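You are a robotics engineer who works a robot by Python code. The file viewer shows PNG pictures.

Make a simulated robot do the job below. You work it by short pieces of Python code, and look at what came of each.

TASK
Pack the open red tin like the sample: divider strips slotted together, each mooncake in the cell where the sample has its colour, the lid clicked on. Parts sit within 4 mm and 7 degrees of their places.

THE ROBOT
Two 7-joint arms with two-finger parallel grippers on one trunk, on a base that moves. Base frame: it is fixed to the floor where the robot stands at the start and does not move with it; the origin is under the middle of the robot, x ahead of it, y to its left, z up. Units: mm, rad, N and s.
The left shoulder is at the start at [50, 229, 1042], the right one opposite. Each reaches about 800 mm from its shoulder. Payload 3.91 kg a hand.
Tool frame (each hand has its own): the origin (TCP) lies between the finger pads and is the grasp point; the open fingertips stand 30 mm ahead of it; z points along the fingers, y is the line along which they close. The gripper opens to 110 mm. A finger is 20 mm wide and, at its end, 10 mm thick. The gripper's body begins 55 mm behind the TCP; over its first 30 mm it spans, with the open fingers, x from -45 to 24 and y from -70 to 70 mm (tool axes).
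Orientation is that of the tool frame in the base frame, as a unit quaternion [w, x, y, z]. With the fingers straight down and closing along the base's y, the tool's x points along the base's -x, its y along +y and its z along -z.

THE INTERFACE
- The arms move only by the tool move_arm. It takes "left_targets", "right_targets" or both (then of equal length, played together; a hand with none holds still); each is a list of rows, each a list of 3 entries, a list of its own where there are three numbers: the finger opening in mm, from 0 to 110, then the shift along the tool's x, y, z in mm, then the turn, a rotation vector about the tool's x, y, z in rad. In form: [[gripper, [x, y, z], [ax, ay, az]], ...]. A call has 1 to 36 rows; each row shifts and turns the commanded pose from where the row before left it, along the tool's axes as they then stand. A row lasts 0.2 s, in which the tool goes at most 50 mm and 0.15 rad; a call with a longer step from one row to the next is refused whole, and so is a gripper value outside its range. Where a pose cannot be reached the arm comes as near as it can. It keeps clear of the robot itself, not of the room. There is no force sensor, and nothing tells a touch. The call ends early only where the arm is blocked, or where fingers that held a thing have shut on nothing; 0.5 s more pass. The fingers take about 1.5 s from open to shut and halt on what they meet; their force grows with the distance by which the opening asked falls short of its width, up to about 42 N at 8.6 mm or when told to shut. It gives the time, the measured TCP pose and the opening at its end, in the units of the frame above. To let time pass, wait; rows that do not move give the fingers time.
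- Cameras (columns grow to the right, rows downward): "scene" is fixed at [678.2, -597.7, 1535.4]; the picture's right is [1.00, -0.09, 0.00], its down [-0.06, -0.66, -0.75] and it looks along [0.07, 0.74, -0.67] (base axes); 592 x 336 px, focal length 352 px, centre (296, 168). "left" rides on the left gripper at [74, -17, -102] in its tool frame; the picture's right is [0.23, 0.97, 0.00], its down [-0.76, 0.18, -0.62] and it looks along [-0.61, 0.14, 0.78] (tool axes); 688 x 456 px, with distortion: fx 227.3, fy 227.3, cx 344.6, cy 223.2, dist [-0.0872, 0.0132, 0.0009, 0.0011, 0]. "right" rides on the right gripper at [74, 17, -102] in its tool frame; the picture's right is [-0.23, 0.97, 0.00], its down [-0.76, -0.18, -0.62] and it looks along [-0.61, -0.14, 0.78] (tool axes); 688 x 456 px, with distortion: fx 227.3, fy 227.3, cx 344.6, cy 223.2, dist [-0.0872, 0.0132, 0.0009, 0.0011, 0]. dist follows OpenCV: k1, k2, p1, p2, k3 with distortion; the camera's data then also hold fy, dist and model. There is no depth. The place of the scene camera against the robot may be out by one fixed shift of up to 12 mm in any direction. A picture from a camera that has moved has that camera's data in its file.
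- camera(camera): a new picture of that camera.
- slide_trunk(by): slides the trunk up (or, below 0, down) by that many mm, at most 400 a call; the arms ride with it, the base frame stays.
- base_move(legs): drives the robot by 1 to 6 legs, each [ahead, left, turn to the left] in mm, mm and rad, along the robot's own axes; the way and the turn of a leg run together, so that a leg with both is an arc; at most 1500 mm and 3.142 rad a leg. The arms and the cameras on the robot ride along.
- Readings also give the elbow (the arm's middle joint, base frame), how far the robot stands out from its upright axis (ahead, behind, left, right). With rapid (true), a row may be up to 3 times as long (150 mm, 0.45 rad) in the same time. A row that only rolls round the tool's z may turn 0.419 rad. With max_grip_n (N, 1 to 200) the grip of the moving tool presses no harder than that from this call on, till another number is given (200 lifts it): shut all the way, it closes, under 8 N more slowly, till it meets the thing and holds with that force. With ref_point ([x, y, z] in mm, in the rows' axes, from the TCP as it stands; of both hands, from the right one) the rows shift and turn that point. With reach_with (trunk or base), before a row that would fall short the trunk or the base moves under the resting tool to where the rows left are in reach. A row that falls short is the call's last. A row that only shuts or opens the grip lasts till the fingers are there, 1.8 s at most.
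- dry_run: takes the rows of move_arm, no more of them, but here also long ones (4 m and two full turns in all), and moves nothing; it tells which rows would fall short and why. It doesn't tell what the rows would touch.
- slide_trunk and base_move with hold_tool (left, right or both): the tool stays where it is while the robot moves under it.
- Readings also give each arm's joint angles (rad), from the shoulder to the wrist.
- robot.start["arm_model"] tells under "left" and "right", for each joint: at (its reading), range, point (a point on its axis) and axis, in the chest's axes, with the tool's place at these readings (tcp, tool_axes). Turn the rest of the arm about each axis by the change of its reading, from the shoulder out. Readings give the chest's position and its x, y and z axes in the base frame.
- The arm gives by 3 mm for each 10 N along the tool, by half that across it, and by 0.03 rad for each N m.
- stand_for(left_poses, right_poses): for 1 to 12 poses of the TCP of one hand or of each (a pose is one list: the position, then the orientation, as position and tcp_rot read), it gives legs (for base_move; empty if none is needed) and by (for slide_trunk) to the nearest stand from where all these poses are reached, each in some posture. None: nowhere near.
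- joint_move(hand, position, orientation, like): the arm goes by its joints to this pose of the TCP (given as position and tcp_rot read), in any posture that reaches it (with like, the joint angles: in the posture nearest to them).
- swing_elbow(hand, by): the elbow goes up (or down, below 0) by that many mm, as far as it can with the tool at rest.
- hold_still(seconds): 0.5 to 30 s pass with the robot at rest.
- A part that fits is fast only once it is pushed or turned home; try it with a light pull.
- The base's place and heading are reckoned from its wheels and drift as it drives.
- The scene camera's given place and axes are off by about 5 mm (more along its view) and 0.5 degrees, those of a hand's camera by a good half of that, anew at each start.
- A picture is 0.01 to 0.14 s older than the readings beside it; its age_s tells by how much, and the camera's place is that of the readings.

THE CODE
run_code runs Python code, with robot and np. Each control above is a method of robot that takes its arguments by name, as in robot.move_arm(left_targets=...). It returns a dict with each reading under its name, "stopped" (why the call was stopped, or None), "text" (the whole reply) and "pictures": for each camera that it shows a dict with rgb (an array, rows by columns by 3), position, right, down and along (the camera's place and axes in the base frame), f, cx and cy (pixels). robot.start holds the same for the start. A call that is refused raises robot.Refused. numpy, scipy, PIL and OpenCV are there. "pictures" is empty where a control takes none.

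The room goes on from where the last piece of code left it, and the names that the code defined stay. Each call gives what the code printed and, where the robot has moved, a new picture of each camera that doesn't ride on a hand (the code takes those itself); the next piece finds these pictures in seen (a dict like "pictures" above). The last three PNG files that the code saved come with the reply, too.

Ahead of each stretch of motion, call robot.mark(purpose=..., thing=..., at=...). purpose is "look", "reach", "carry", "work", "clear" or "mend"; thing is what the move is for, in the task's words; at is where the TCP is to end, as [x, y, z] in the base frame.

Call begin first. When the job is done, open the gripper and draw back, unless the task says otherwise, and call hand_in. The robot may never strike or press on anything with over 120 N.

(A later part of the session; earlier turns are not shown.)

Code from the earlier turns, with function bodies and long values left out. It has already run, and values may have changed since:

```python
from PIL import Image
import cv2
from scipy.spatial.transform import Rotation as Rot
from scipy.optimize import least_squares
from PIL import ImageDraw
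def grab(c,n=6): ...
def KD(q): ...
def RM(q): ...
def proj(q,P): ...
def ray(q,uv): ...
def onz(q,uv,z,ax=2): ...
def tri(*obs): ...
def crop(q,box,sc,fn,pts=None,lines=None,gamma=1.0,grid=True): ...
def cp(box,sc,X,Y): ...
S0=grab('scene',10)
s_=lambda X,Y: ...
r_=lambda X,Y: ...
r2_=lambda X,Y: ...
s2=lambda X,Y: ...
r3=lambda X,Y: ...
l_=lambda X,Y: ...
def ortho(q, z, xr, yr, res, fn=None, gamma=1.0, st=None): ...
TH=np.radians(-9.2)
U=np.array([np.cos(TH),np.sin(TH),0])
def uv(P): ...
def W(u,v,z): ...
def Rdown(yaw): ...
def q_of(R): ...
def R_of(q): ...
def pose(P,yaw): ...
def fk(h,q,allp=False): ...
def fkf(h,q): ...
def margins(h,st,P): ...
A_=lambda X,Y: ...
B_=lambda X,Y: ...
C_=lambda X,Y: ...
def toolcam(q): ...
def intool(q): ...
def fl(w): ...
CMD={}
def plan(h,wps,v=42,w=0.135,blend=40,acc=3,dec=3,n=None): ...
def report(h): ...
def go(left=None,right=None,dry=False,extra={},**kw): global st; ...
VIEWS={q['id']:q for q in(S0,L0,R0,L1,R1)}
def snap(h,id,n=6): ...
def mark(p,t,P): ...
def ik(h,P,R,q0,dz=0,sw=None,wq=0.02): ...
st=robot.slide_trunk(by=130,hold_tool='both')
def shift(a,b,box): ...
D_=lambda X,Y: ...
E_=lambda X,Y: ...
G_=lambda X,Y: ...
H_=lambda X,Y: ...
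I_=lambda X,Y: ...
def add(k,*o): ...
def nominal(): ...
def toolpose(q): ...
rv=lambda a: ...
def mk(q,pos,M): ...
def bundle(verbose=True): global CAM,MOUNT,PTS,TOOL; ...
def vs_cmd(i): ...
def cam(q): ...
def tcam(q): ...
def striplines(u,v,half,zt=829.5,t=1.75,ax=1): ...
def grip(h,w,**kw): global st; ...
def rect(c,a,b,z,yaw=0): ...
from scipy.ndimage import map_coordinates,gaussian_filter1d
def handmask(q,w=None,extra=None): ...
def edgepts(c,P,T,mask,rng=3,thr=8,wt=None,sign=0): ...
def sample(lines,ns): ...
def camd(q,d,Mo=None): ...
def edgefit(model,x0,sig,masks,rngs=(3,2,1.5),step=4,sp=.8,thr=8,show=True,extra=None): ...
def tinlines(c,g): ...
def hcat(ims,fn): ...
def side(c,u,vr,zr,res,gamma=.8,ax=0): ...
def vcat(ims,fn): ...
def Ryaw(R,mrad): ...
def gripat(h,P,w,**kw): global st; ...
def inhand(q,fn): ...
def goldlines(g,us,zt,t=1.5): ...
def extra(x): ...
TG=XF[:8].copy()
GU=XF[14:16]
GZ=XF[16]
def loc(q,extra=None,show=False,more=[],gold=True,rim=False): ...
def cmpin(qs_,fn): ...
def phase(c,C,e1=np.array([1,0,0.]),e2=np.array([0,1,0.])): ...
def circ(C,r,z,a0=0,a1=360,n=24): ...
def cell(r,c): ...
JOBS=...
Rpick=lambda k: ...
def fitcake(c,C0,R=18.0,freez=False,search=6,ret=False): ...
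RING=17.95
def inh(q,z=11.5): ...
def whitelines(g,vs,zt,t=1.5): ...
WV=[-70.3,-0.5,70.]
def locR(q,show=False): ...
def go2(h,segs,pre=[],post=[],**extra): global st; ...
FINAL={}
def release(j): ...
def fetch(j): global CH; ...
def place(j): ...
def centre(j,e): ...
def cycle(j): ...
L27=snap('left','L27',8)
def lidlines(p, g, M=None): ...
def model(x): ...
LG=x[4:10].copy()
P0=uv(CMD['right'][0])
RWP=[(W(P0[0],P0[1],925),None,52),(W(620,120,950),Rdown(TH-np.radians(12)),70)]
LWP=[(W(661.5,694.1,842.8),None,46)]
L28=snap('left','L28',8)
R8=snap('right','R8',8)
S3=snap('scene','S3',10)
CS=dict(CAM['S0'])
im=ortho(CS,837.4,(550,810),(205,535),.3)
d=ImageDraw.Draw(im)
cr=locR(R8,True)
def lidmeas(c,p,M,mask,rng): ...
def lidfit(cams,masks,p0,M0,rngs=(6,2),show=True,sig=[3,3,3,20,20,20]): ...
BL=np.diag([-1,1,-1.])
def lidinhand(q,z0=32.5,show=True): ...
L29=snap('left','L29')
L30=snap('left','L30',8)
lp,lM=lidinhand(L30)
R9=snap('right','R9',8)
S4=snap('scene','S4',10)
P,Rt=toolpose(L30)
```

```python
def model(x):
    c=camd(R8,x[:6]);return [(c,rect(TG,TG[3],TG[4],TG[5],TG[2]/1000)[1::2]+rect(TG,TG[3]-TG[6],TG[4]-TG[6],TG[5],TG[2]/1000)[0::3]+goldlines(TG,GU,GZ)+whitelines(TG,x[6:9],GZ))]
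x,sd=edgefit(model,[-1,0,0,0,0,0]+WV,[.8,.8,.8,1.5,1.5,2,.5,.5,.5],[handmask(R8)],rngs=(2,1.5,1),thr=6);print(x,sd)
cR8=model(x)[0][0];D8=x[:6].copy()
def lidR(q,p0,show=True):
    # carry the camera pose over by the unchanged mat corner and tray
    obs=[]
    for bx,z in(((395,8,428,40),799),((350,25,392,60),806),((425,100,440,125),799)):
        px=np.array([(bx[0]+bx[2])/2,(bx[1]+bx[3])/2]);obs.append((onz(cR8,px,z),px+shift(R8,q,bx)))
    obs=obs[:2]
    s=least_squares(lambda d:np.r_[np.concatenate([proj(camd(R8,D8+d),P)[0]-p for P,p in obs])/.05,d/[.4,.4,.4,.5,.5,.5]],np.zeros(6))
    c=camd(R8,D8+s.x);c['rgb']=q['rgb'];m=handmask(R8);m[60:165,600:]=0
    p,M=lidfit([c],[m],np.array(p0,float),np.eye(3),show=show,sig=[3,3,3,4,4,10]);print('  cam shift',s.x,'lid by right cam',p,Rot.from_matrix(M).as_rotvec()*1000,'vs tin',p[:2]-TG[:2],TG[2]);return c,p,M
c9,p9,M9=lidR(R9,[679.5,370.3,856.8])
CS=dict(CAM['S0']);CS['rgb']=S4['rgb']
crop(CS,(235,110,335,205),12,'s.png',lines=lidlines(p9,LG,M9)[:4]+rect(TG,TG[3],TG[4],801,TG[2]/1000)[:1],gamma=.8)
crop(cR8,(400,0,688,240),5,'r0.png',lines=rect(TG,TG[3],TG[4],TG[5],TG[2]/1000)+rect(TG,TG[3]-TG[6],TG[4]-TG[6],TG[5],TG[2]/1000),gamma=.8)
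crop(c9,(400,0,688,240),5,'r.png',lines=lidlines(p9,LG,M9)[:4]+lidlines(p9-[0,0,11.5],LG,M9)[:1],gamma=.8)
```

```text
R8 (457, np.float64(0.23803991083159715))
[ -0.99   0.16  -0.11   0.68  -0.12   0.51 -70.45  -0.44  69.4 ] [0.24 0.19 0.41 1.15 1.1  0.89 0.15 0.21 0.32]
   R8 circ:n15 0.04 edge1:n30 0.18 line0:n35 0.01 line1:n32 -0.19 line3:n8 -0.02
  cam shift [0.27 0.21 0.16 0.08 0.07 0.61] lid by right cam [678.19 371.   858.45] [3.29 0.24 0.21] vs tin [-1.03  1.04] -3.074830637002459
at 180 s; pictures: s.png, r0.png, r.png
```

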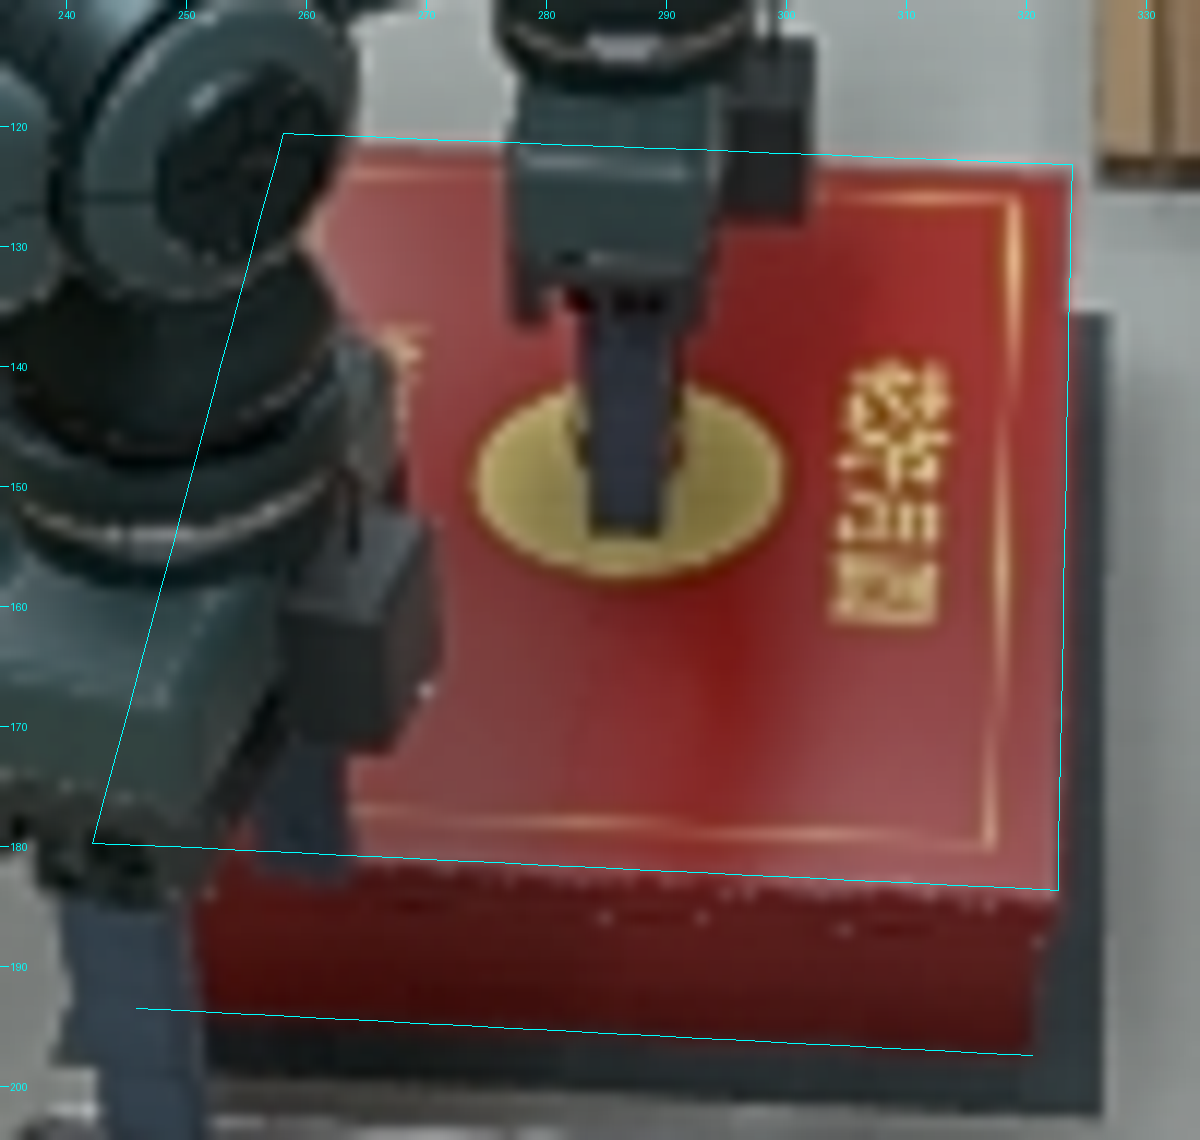

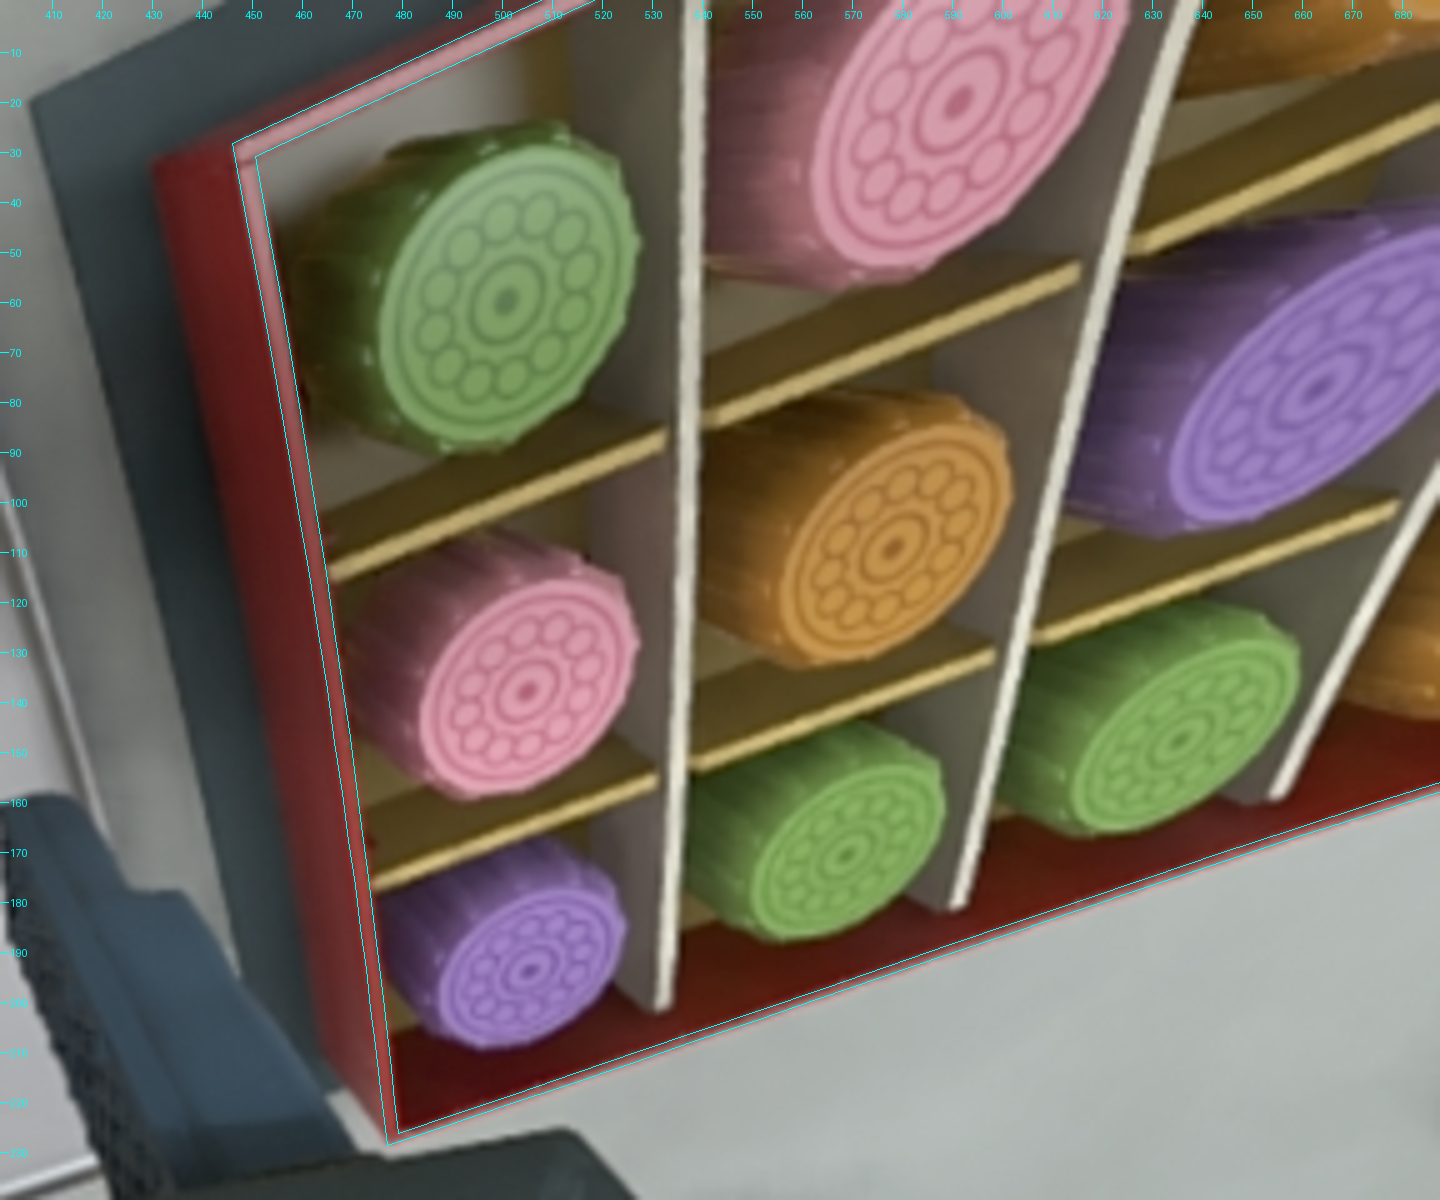

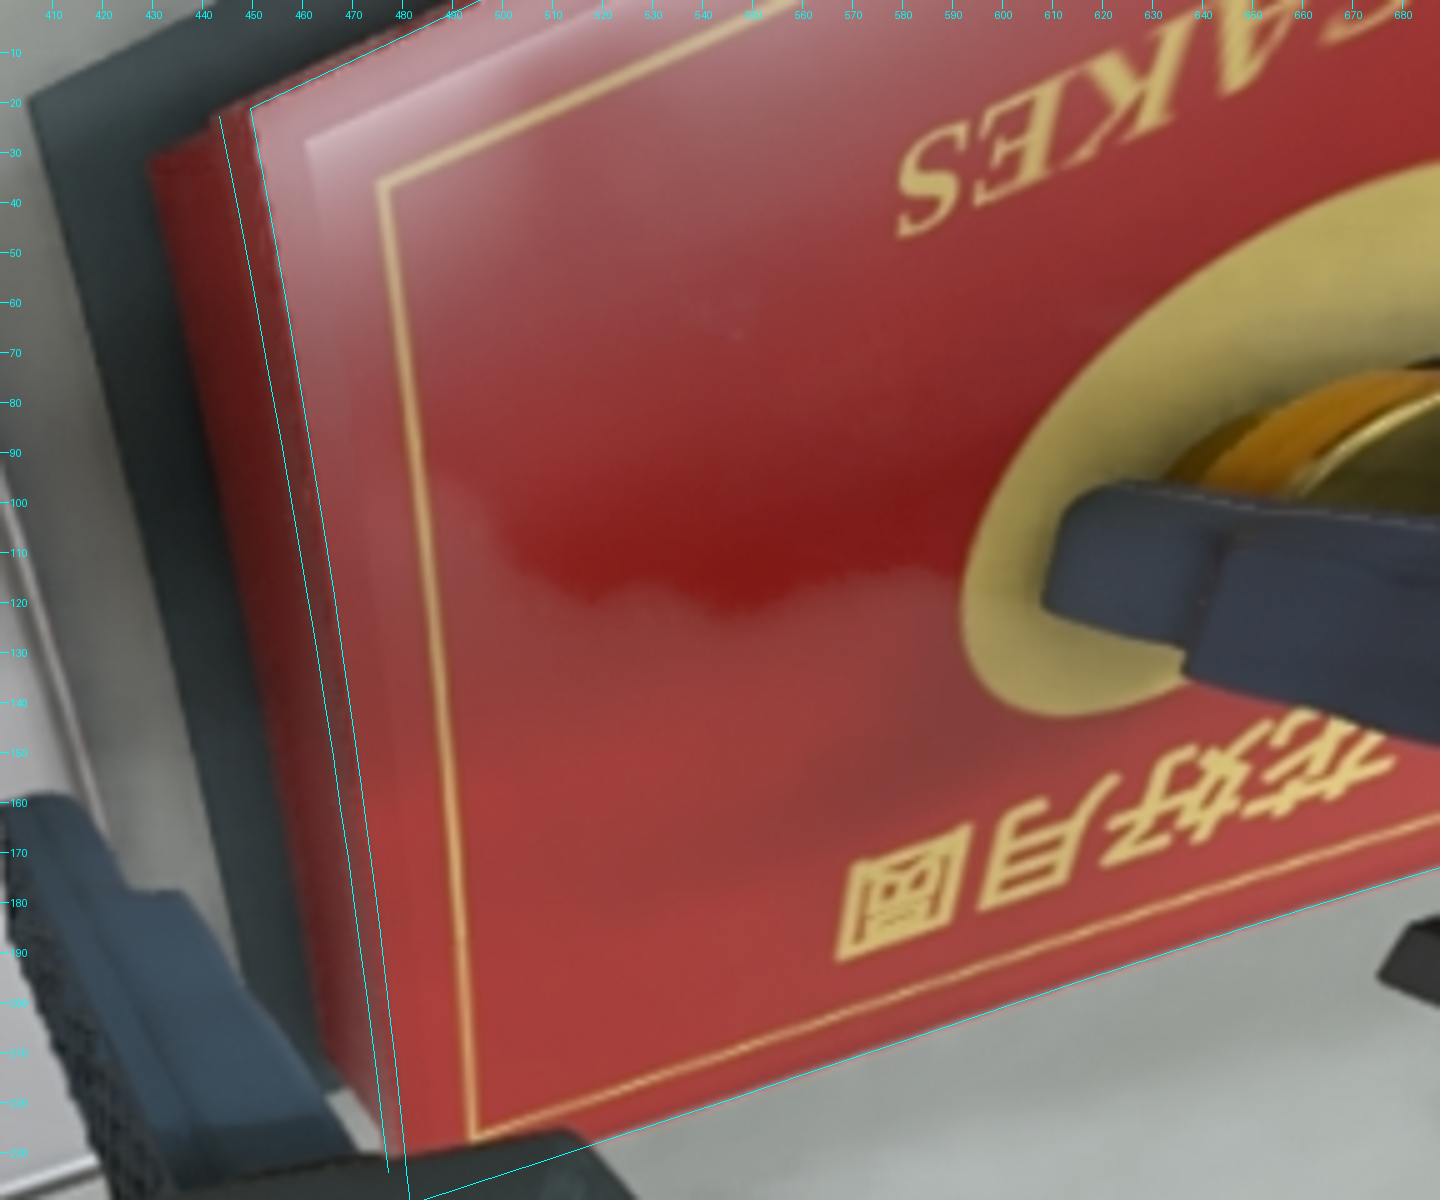

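```python
go2('left',[([(W(681.6,369.8,889),Ryaw(Rdown(TH),-4.5),None),(W(681.5,369.8,876),None,None)],dict(v=3.5,blend=1,acc=2,dec=2))])
def lidstate(tag,z):
    q=snap('left','L'+tag,6);lp,lM=lidinhand(q,show=False);P,Rt=toolpose(q);print('  lid by left arm',P+Rt@lp,Rot.from_matrix(Rt@lM).as_rotvec()*1000)
    r=snap('right','R'+tag,8);c,p,M=lidR(r,[679,370.5,(P+Rt@lp)[2]+1]);return c,p,M
c,p,M=lidstate('31',843)
crop(c,(400,0,688,240),5,'r.png',gamma=.7)
S5=snap('scene','S5',10);crop(S5,(235,110,335,205),12,'s.png',gamma=.7)
```

```text
left t 181.6 cmd [681.5 369.8 876. ] read-cmd [-1.13 -0.88  5.6 ] mrad [14.26 -2.9  -1.05] w 30.9 stopped None | q [1.176, 0.058, -1.52, 1.719, 1.185, -1.667, 1.707] elbow [ 702.16  667.85 1056.5 ] chest [420.1, 401.0, 1172.4]
  lid in hand [ 0.31  0.45 33.39] mrad [20.18  4.69  4.35]
  lid by left arm [680.39 369.15 847.8 ] [33.71  1.35 -1.18]
   R8 circ:n22 0.08 edge1:n32 0.19 line0:n36 -0.00 line1:n37 -0.15 line3:n10 -0.05
  cam shift [-0.04  0.28 -0.12  0.02  0.06  0.32] lid by right cam [678.97 369.   848.72] [35.47  1.46 -0.36] vs tin [-0.25 -0.96] -3.074830637002459
at 182 s; pictures: scene, r.png, s.png
```

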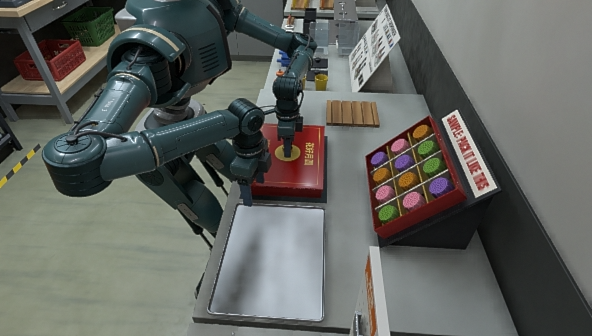

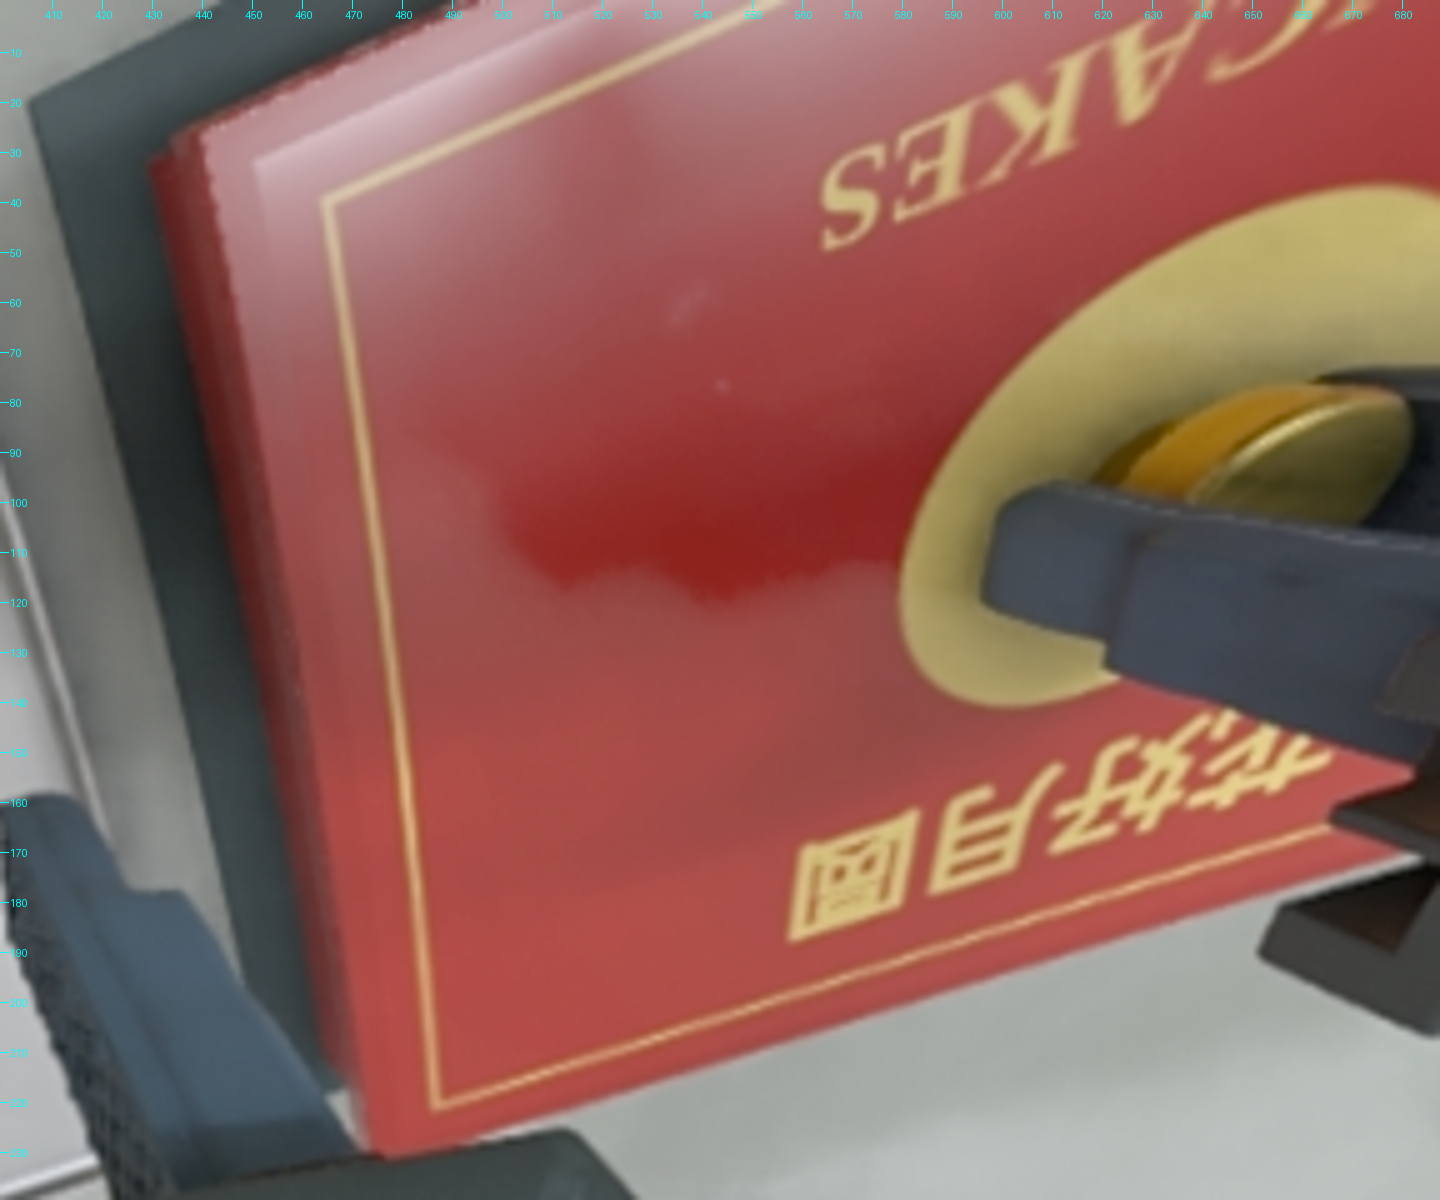

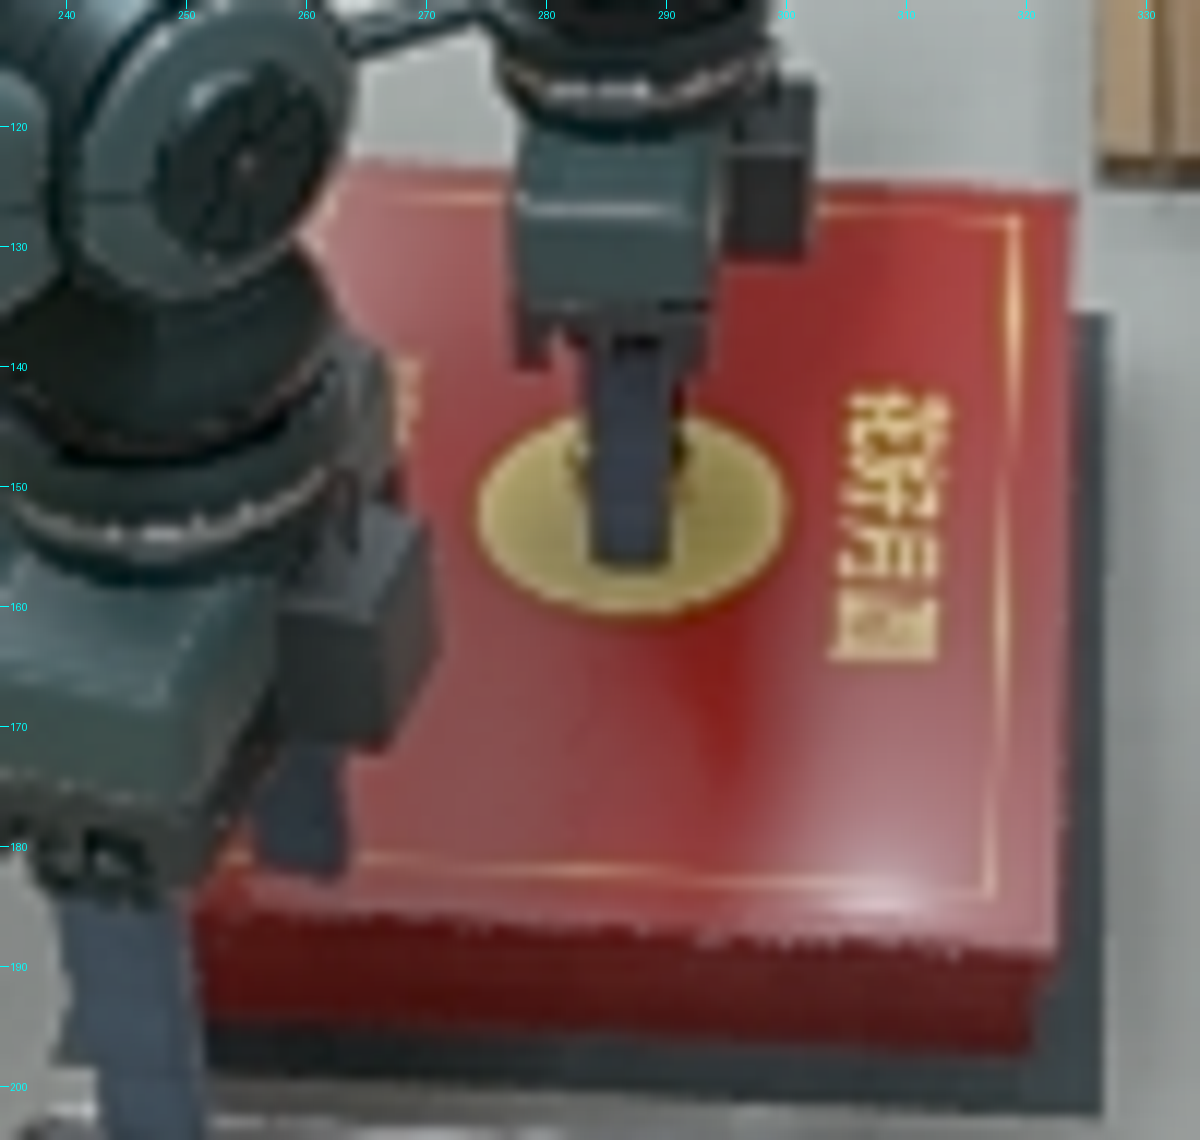

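```python
mark('mend','lid',W(679.2,370,877))
go2('left',[([(W(681.5,370.2,879.5),None,None),(W(681.5,371.9,878.5),Ryaw(Rdown(TH),-6.5),None)],dict(v=2,blend=1,acc=1,dec=2))])
c,p,M=lidstate('32',843)
crop(c,(400,0,688,240),5,'r.png',gamma=.7)
```

```text
left t 182.7 cmd [681.5 371.9 878.5] read-cmd [-1.12  0.07  0.4 ] mrad [-9.81 -2.76  2.95] w 30.9 stopped None | q [1.168, 0.08, -1.518, 1.742, 1.173, -1.644, 1.707] elbow [ 703.79  673.99 1052.2 ] chest [420.7, 401.2, 1171.9]
  lid in hand [ 0.3   0.46 33.38] mrad [18.63  4.09  4.4 ]
  lid by left arm [680.69 371.23 846.08] [ 8.29  1.36 -0.18]
   R8 circ:n23 0.08 edge1:n33 0.18 line0:n36 0.00 line1:n36 -0.17 line3:n9 -0.05
  cam shift [ 0.25  0.25 -0.14  0.01  0.01  0.38] lid by right cam [678.97 370.27 846.45] [10.88  0.04  0.  ] vs tin [-0.25  0.31] -3.074830637002459
at 183 s; pictures: scene, r.png
```

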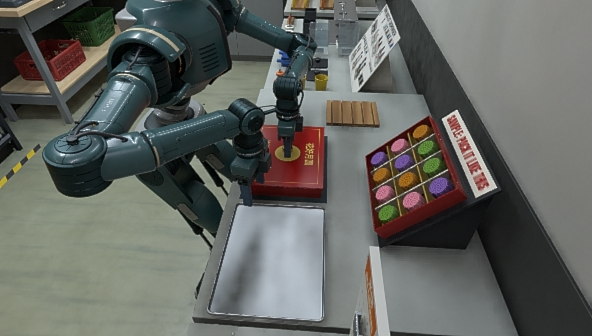

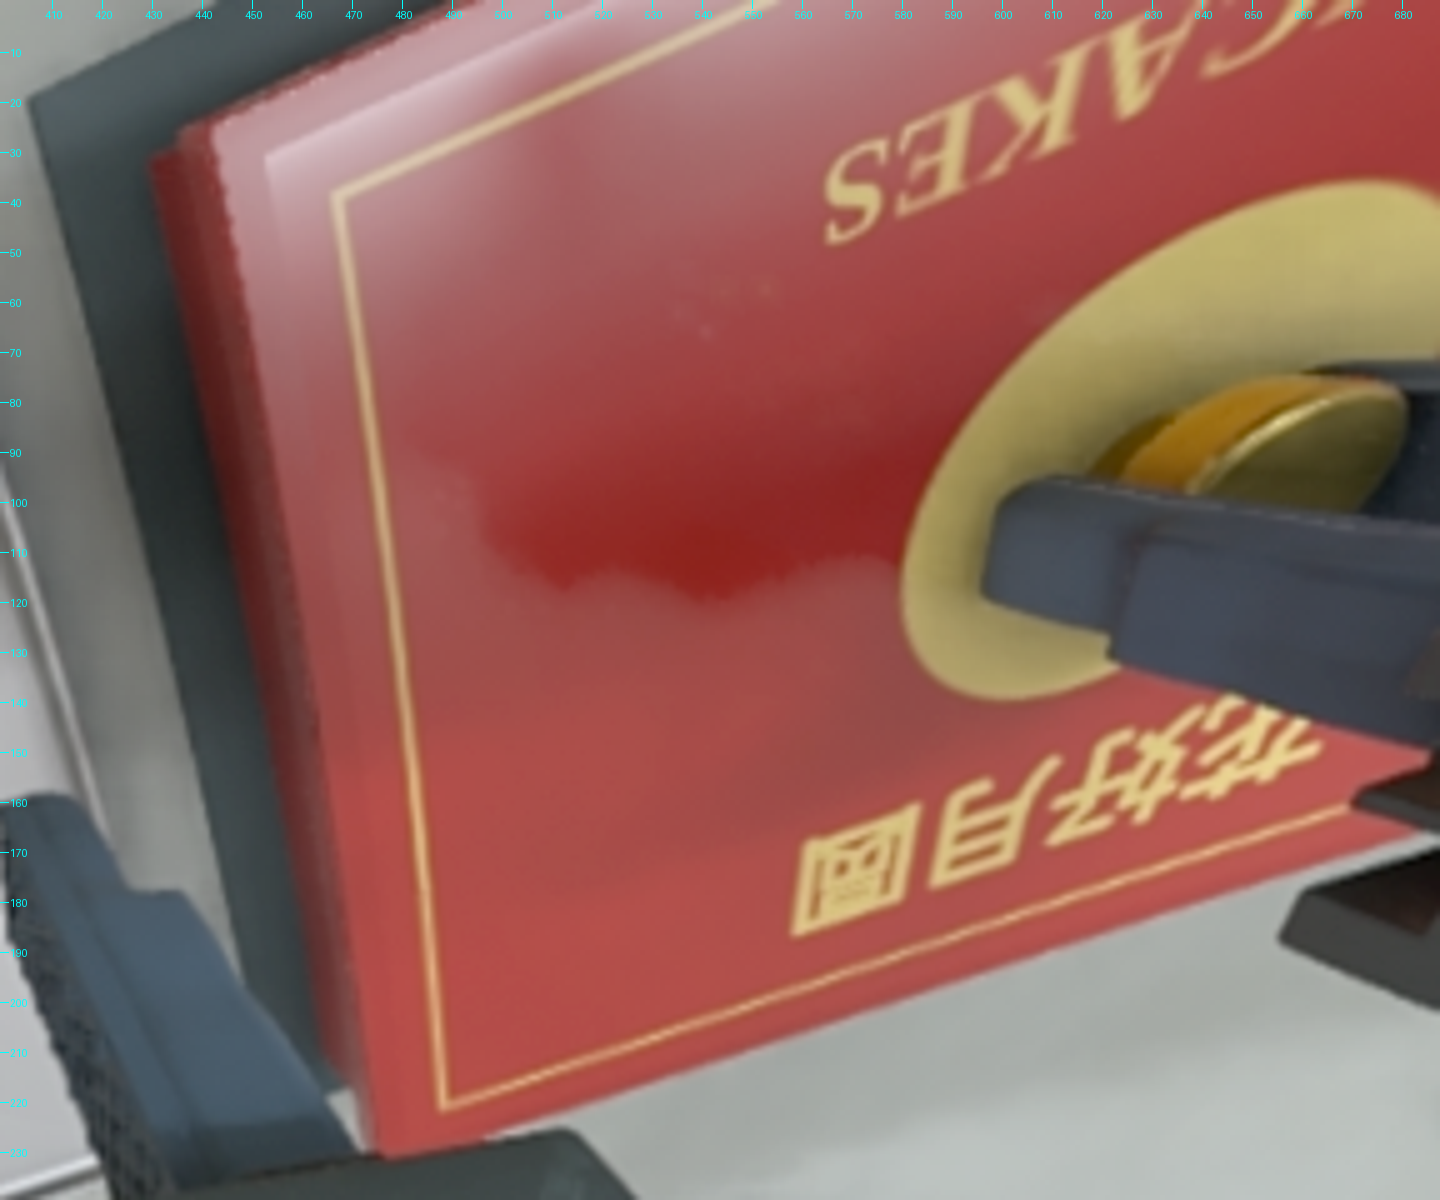

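```python
mark('work','lid',W(679.5,370,876))
RL=Rot.from_rotvec(U*-0.012)*Ryaw(Rdown(TH),-6.5)
go2('left',[([(W(681.4,371.7,875),RL,None),(W(681.4,371.5,865.5),None,None)],dict(v=2.5,blend=1,acc=1,dec=2))])
c,p,M=lidstate('33',843)
crop(c,(400,0,688,240),5,'r.png',gamma=.7)
```

```text
left t 184.0 cmd [681.4 371.5 865.5] read-cmd [-0.83 -0.72  9.7 ] mrad [ 0.35 -4.89  2.98] w 30.9 stopped None | q [1.159, 0.08, -1.52, 1.735, 1.164, -1.641, 1.7] elbow [ 702.42  672.45 1049.6 ] chest [419.5, 402.8, 1172.6]
  lid in hand [ 0.32  0.41 33.29] mrad [13.64  6.24  4.39]
  lid by left arm [680.57 370.4  842.59] [1.62 1.14 0.1 ]
   R8 circ:n25 0.10 edge1:n34 0.19 line0:n36 -0.01 line1:n35 -0.15 line3:n10 -0.04
  cam shift [-0.49  0.7  -0.04  0.14  0.08 -0.17] lid by right cam [679.13 370.45 843.76] [ 2.16  1.79 -0.28] vs tin [-0.09  0.49] -3.074830637002459
at 184 s; pictures: scene, r.png
```

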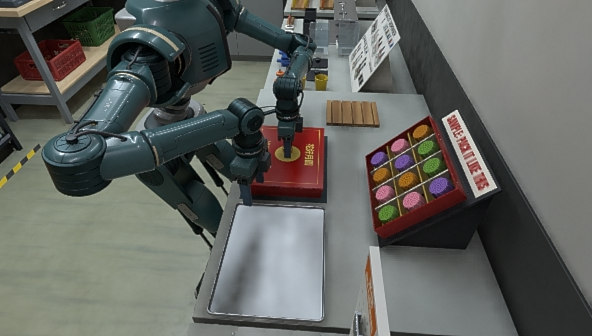

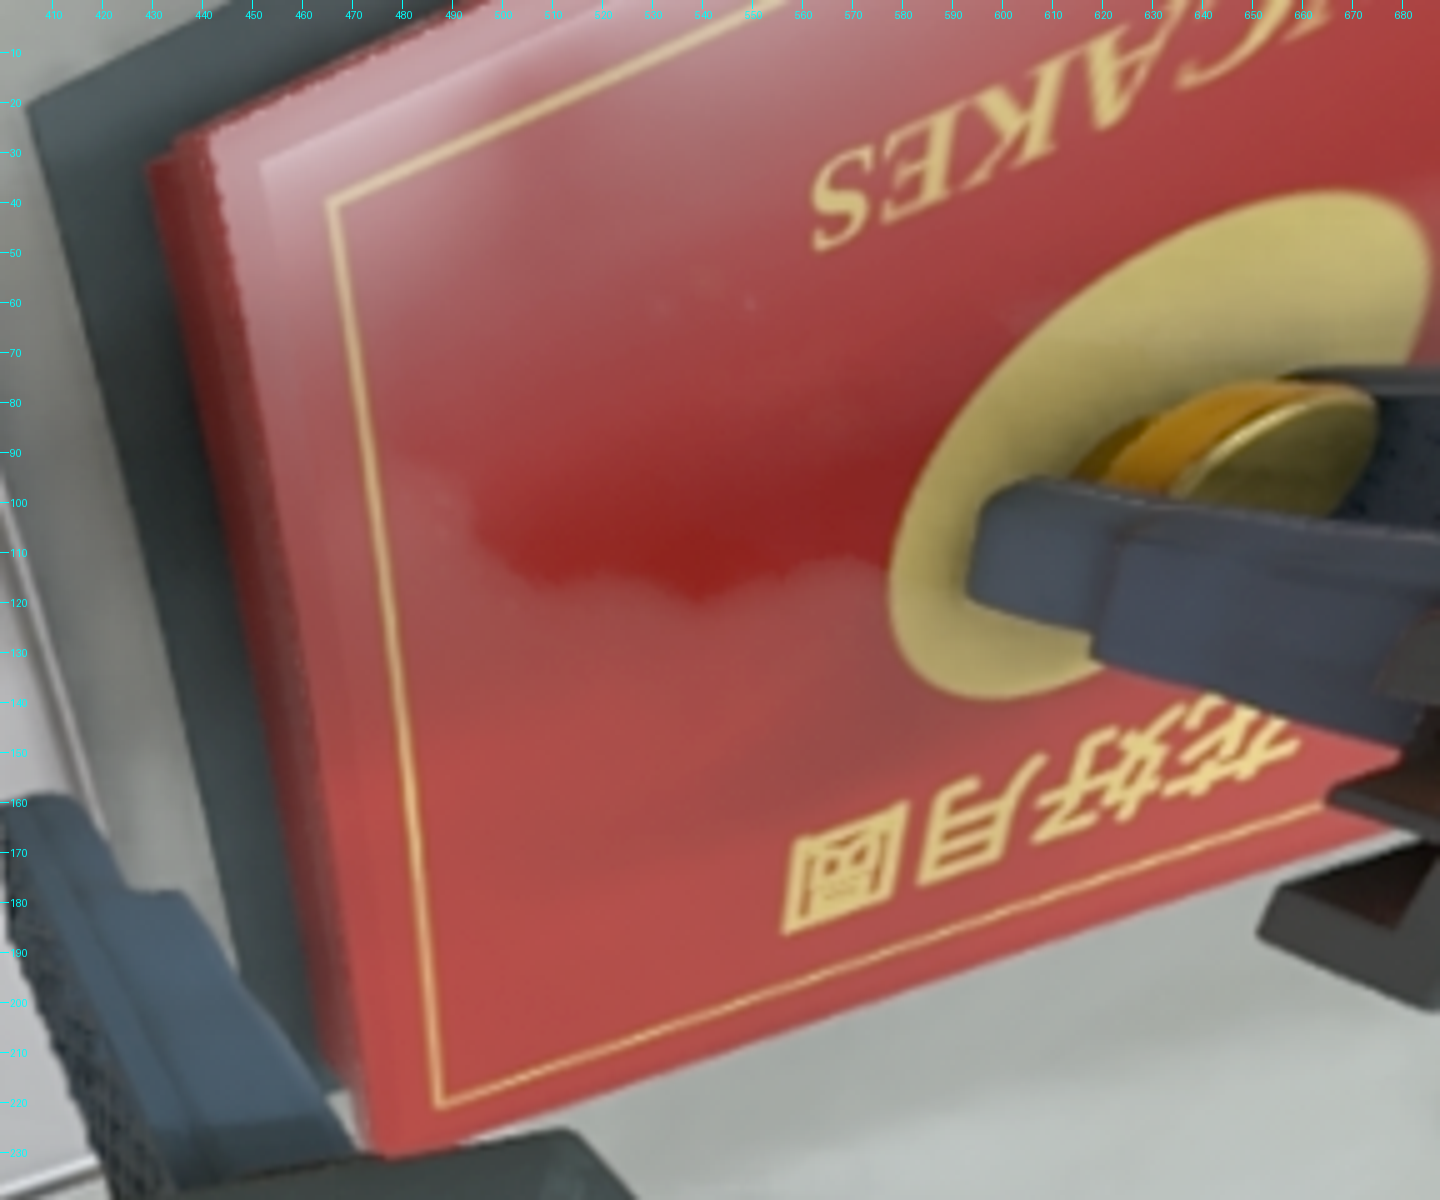

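```python
mark('work','lid',W(679.5,370,878))
go2('left',[([(W(681.0,371.2,880.5),None,None)],dict(v=4,acc=1,dec=3))])
c,p,M=lidstate('34',843)
ims=[]
for i in('R33','R34'):
    crop(VIEWS[i],(400,5,475,80),10,'r.png',gamma=.6);ims.append(Image.open('r.png').copy())
hcat(ims,'r.png')
```

```text
left t 185.2 cmd [681.  371.2 880.5] read-cmd [-0.41 -0.52 -5.3 ] mrad [ 0.19 -2.9   2.96] w 30.9 stopped None | q [1.175, 0.082, -1.532, 1.742, 1.176, -1.63, 1.71] elbow [ 703.47  671.61 1053.1 ] chest [421.0, 401.4, 1171.6]
  lid in hand [ 0.31  0.38 33.27] mrad [11.3   4.66  4.38]
  lid by left arm [680.5  370.24 842.6 ] [-0.08  1.46  0.15]
   R8 circ:n25 0.07 edge1:n34 0.17 line0:n36 0.00 line1:n35 -0.16 line3:n9 -0.07
  cam shift [ 0.41  0.18 -0.07  0.01 -0.    0.47] lid by right cam [678.86 370.48 843.73] [1.1  0.08 0.34] vs tin [-0.35  0.52] -3.074830637002459
at 185 s; pictures: scene, r.png
```

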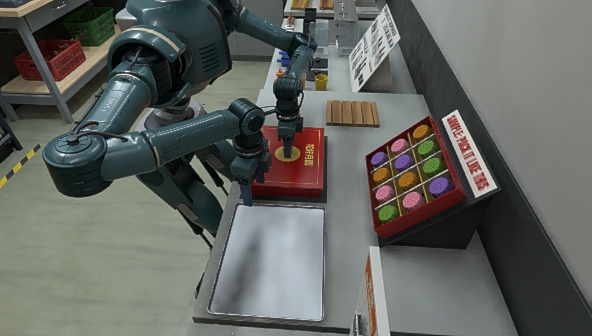

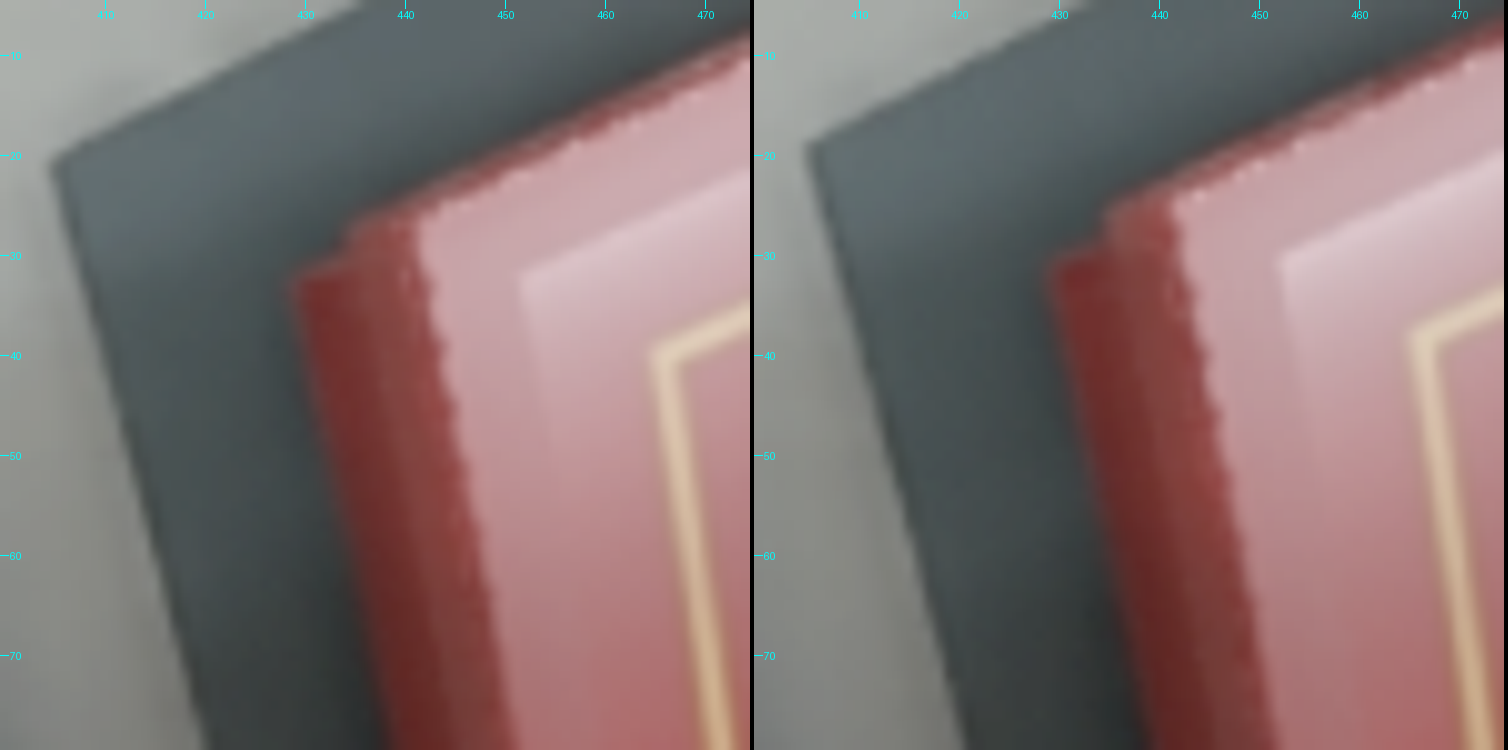

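```python
mark('clear','lid',W(640,560,980))
go2('left',[([(W(681.0,371.2,875.5),None,None)],dict(v=5,acc=1,dec=1))],post=[[56,[0,0,0],[0,0,0]]])
assert st['left_width']>42
go2('left',[([(W(681.0,371.2,950),None,None),(W(640,560,980),Rdown(TH),70)],dict(v=38,blend=35,acc=3,dec=4))])
L35=snap('left','L35',8);cL=cam(L35)
p,M=lidfit([cL],[handmask(L35)],np.array([679.5,370.3,843.]),np.eye(3));print('lid by left cam',p,Rot.from_matrix(M).as_rotvec()*1000)
R35=snap('right','R35',8);lidR(R35,[679,370.5,843.5])
S6=snap('scene','S6',10)
crop(L35,(0,0,688,456),2,'l.png')
hcat([Image.fromarray(q['rgb']).crop((190,0,510,336)).resize((960,1008),Image.BICUBIC) for q in(S0,S6)],'s.png')
```

```text
left t 186.3 cmd [681.  371.2 875.5] read-cmd [-2.18 -3.95  2.7 ] mrad [ 0.19 -2.9   2.96] w 55.5 stopped None | q [1.175, 0.073, -1.531, 1.733, 1.178, -1.63, 1.71] elbow [ 706.68  669.29 1051.4 ] chest [418.6, 401.5, 1172.4]
left t 188.8 cmd [640. 560. 980.] read-cmd [-0.98 -1.45  1.1 ] mrad [ 0.16 -1.99 -3.55] w 69.8 stopped None | q [1.319, 0.691, -1.333, 2.41, 1.492, -1.765, 1.759] elbow [ 672.22  852.04 1115.1 ] chest [418.9, 401.8, 1172.0]
   L35 circ:n48 -0.00 edge0:n28 0.17 edge1:n38 0.20 line0:n28 -0.20 line1:n33 -0.16 line2:n17 0.02 line3:n41 -0.04
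lid by left cam [679.16 370.42 845.02] [ 1.68  3.25 -1.74]
   R8 circ:n24 0.08 edge1:n34 0.19 line0:n36 0.02 line1:n35 -0.17 line3:n9 -0.10
  cam shift [ 0.22  0.24 -0.17  0.    0.    0.33] lid by right cam [678.55 370.43 845.07] [ 0.56  1.31 -1.05] vs tin [-0.67  0.47] -3.074830637002459
at 189 s; pictures: scene, l.png, s.png
```

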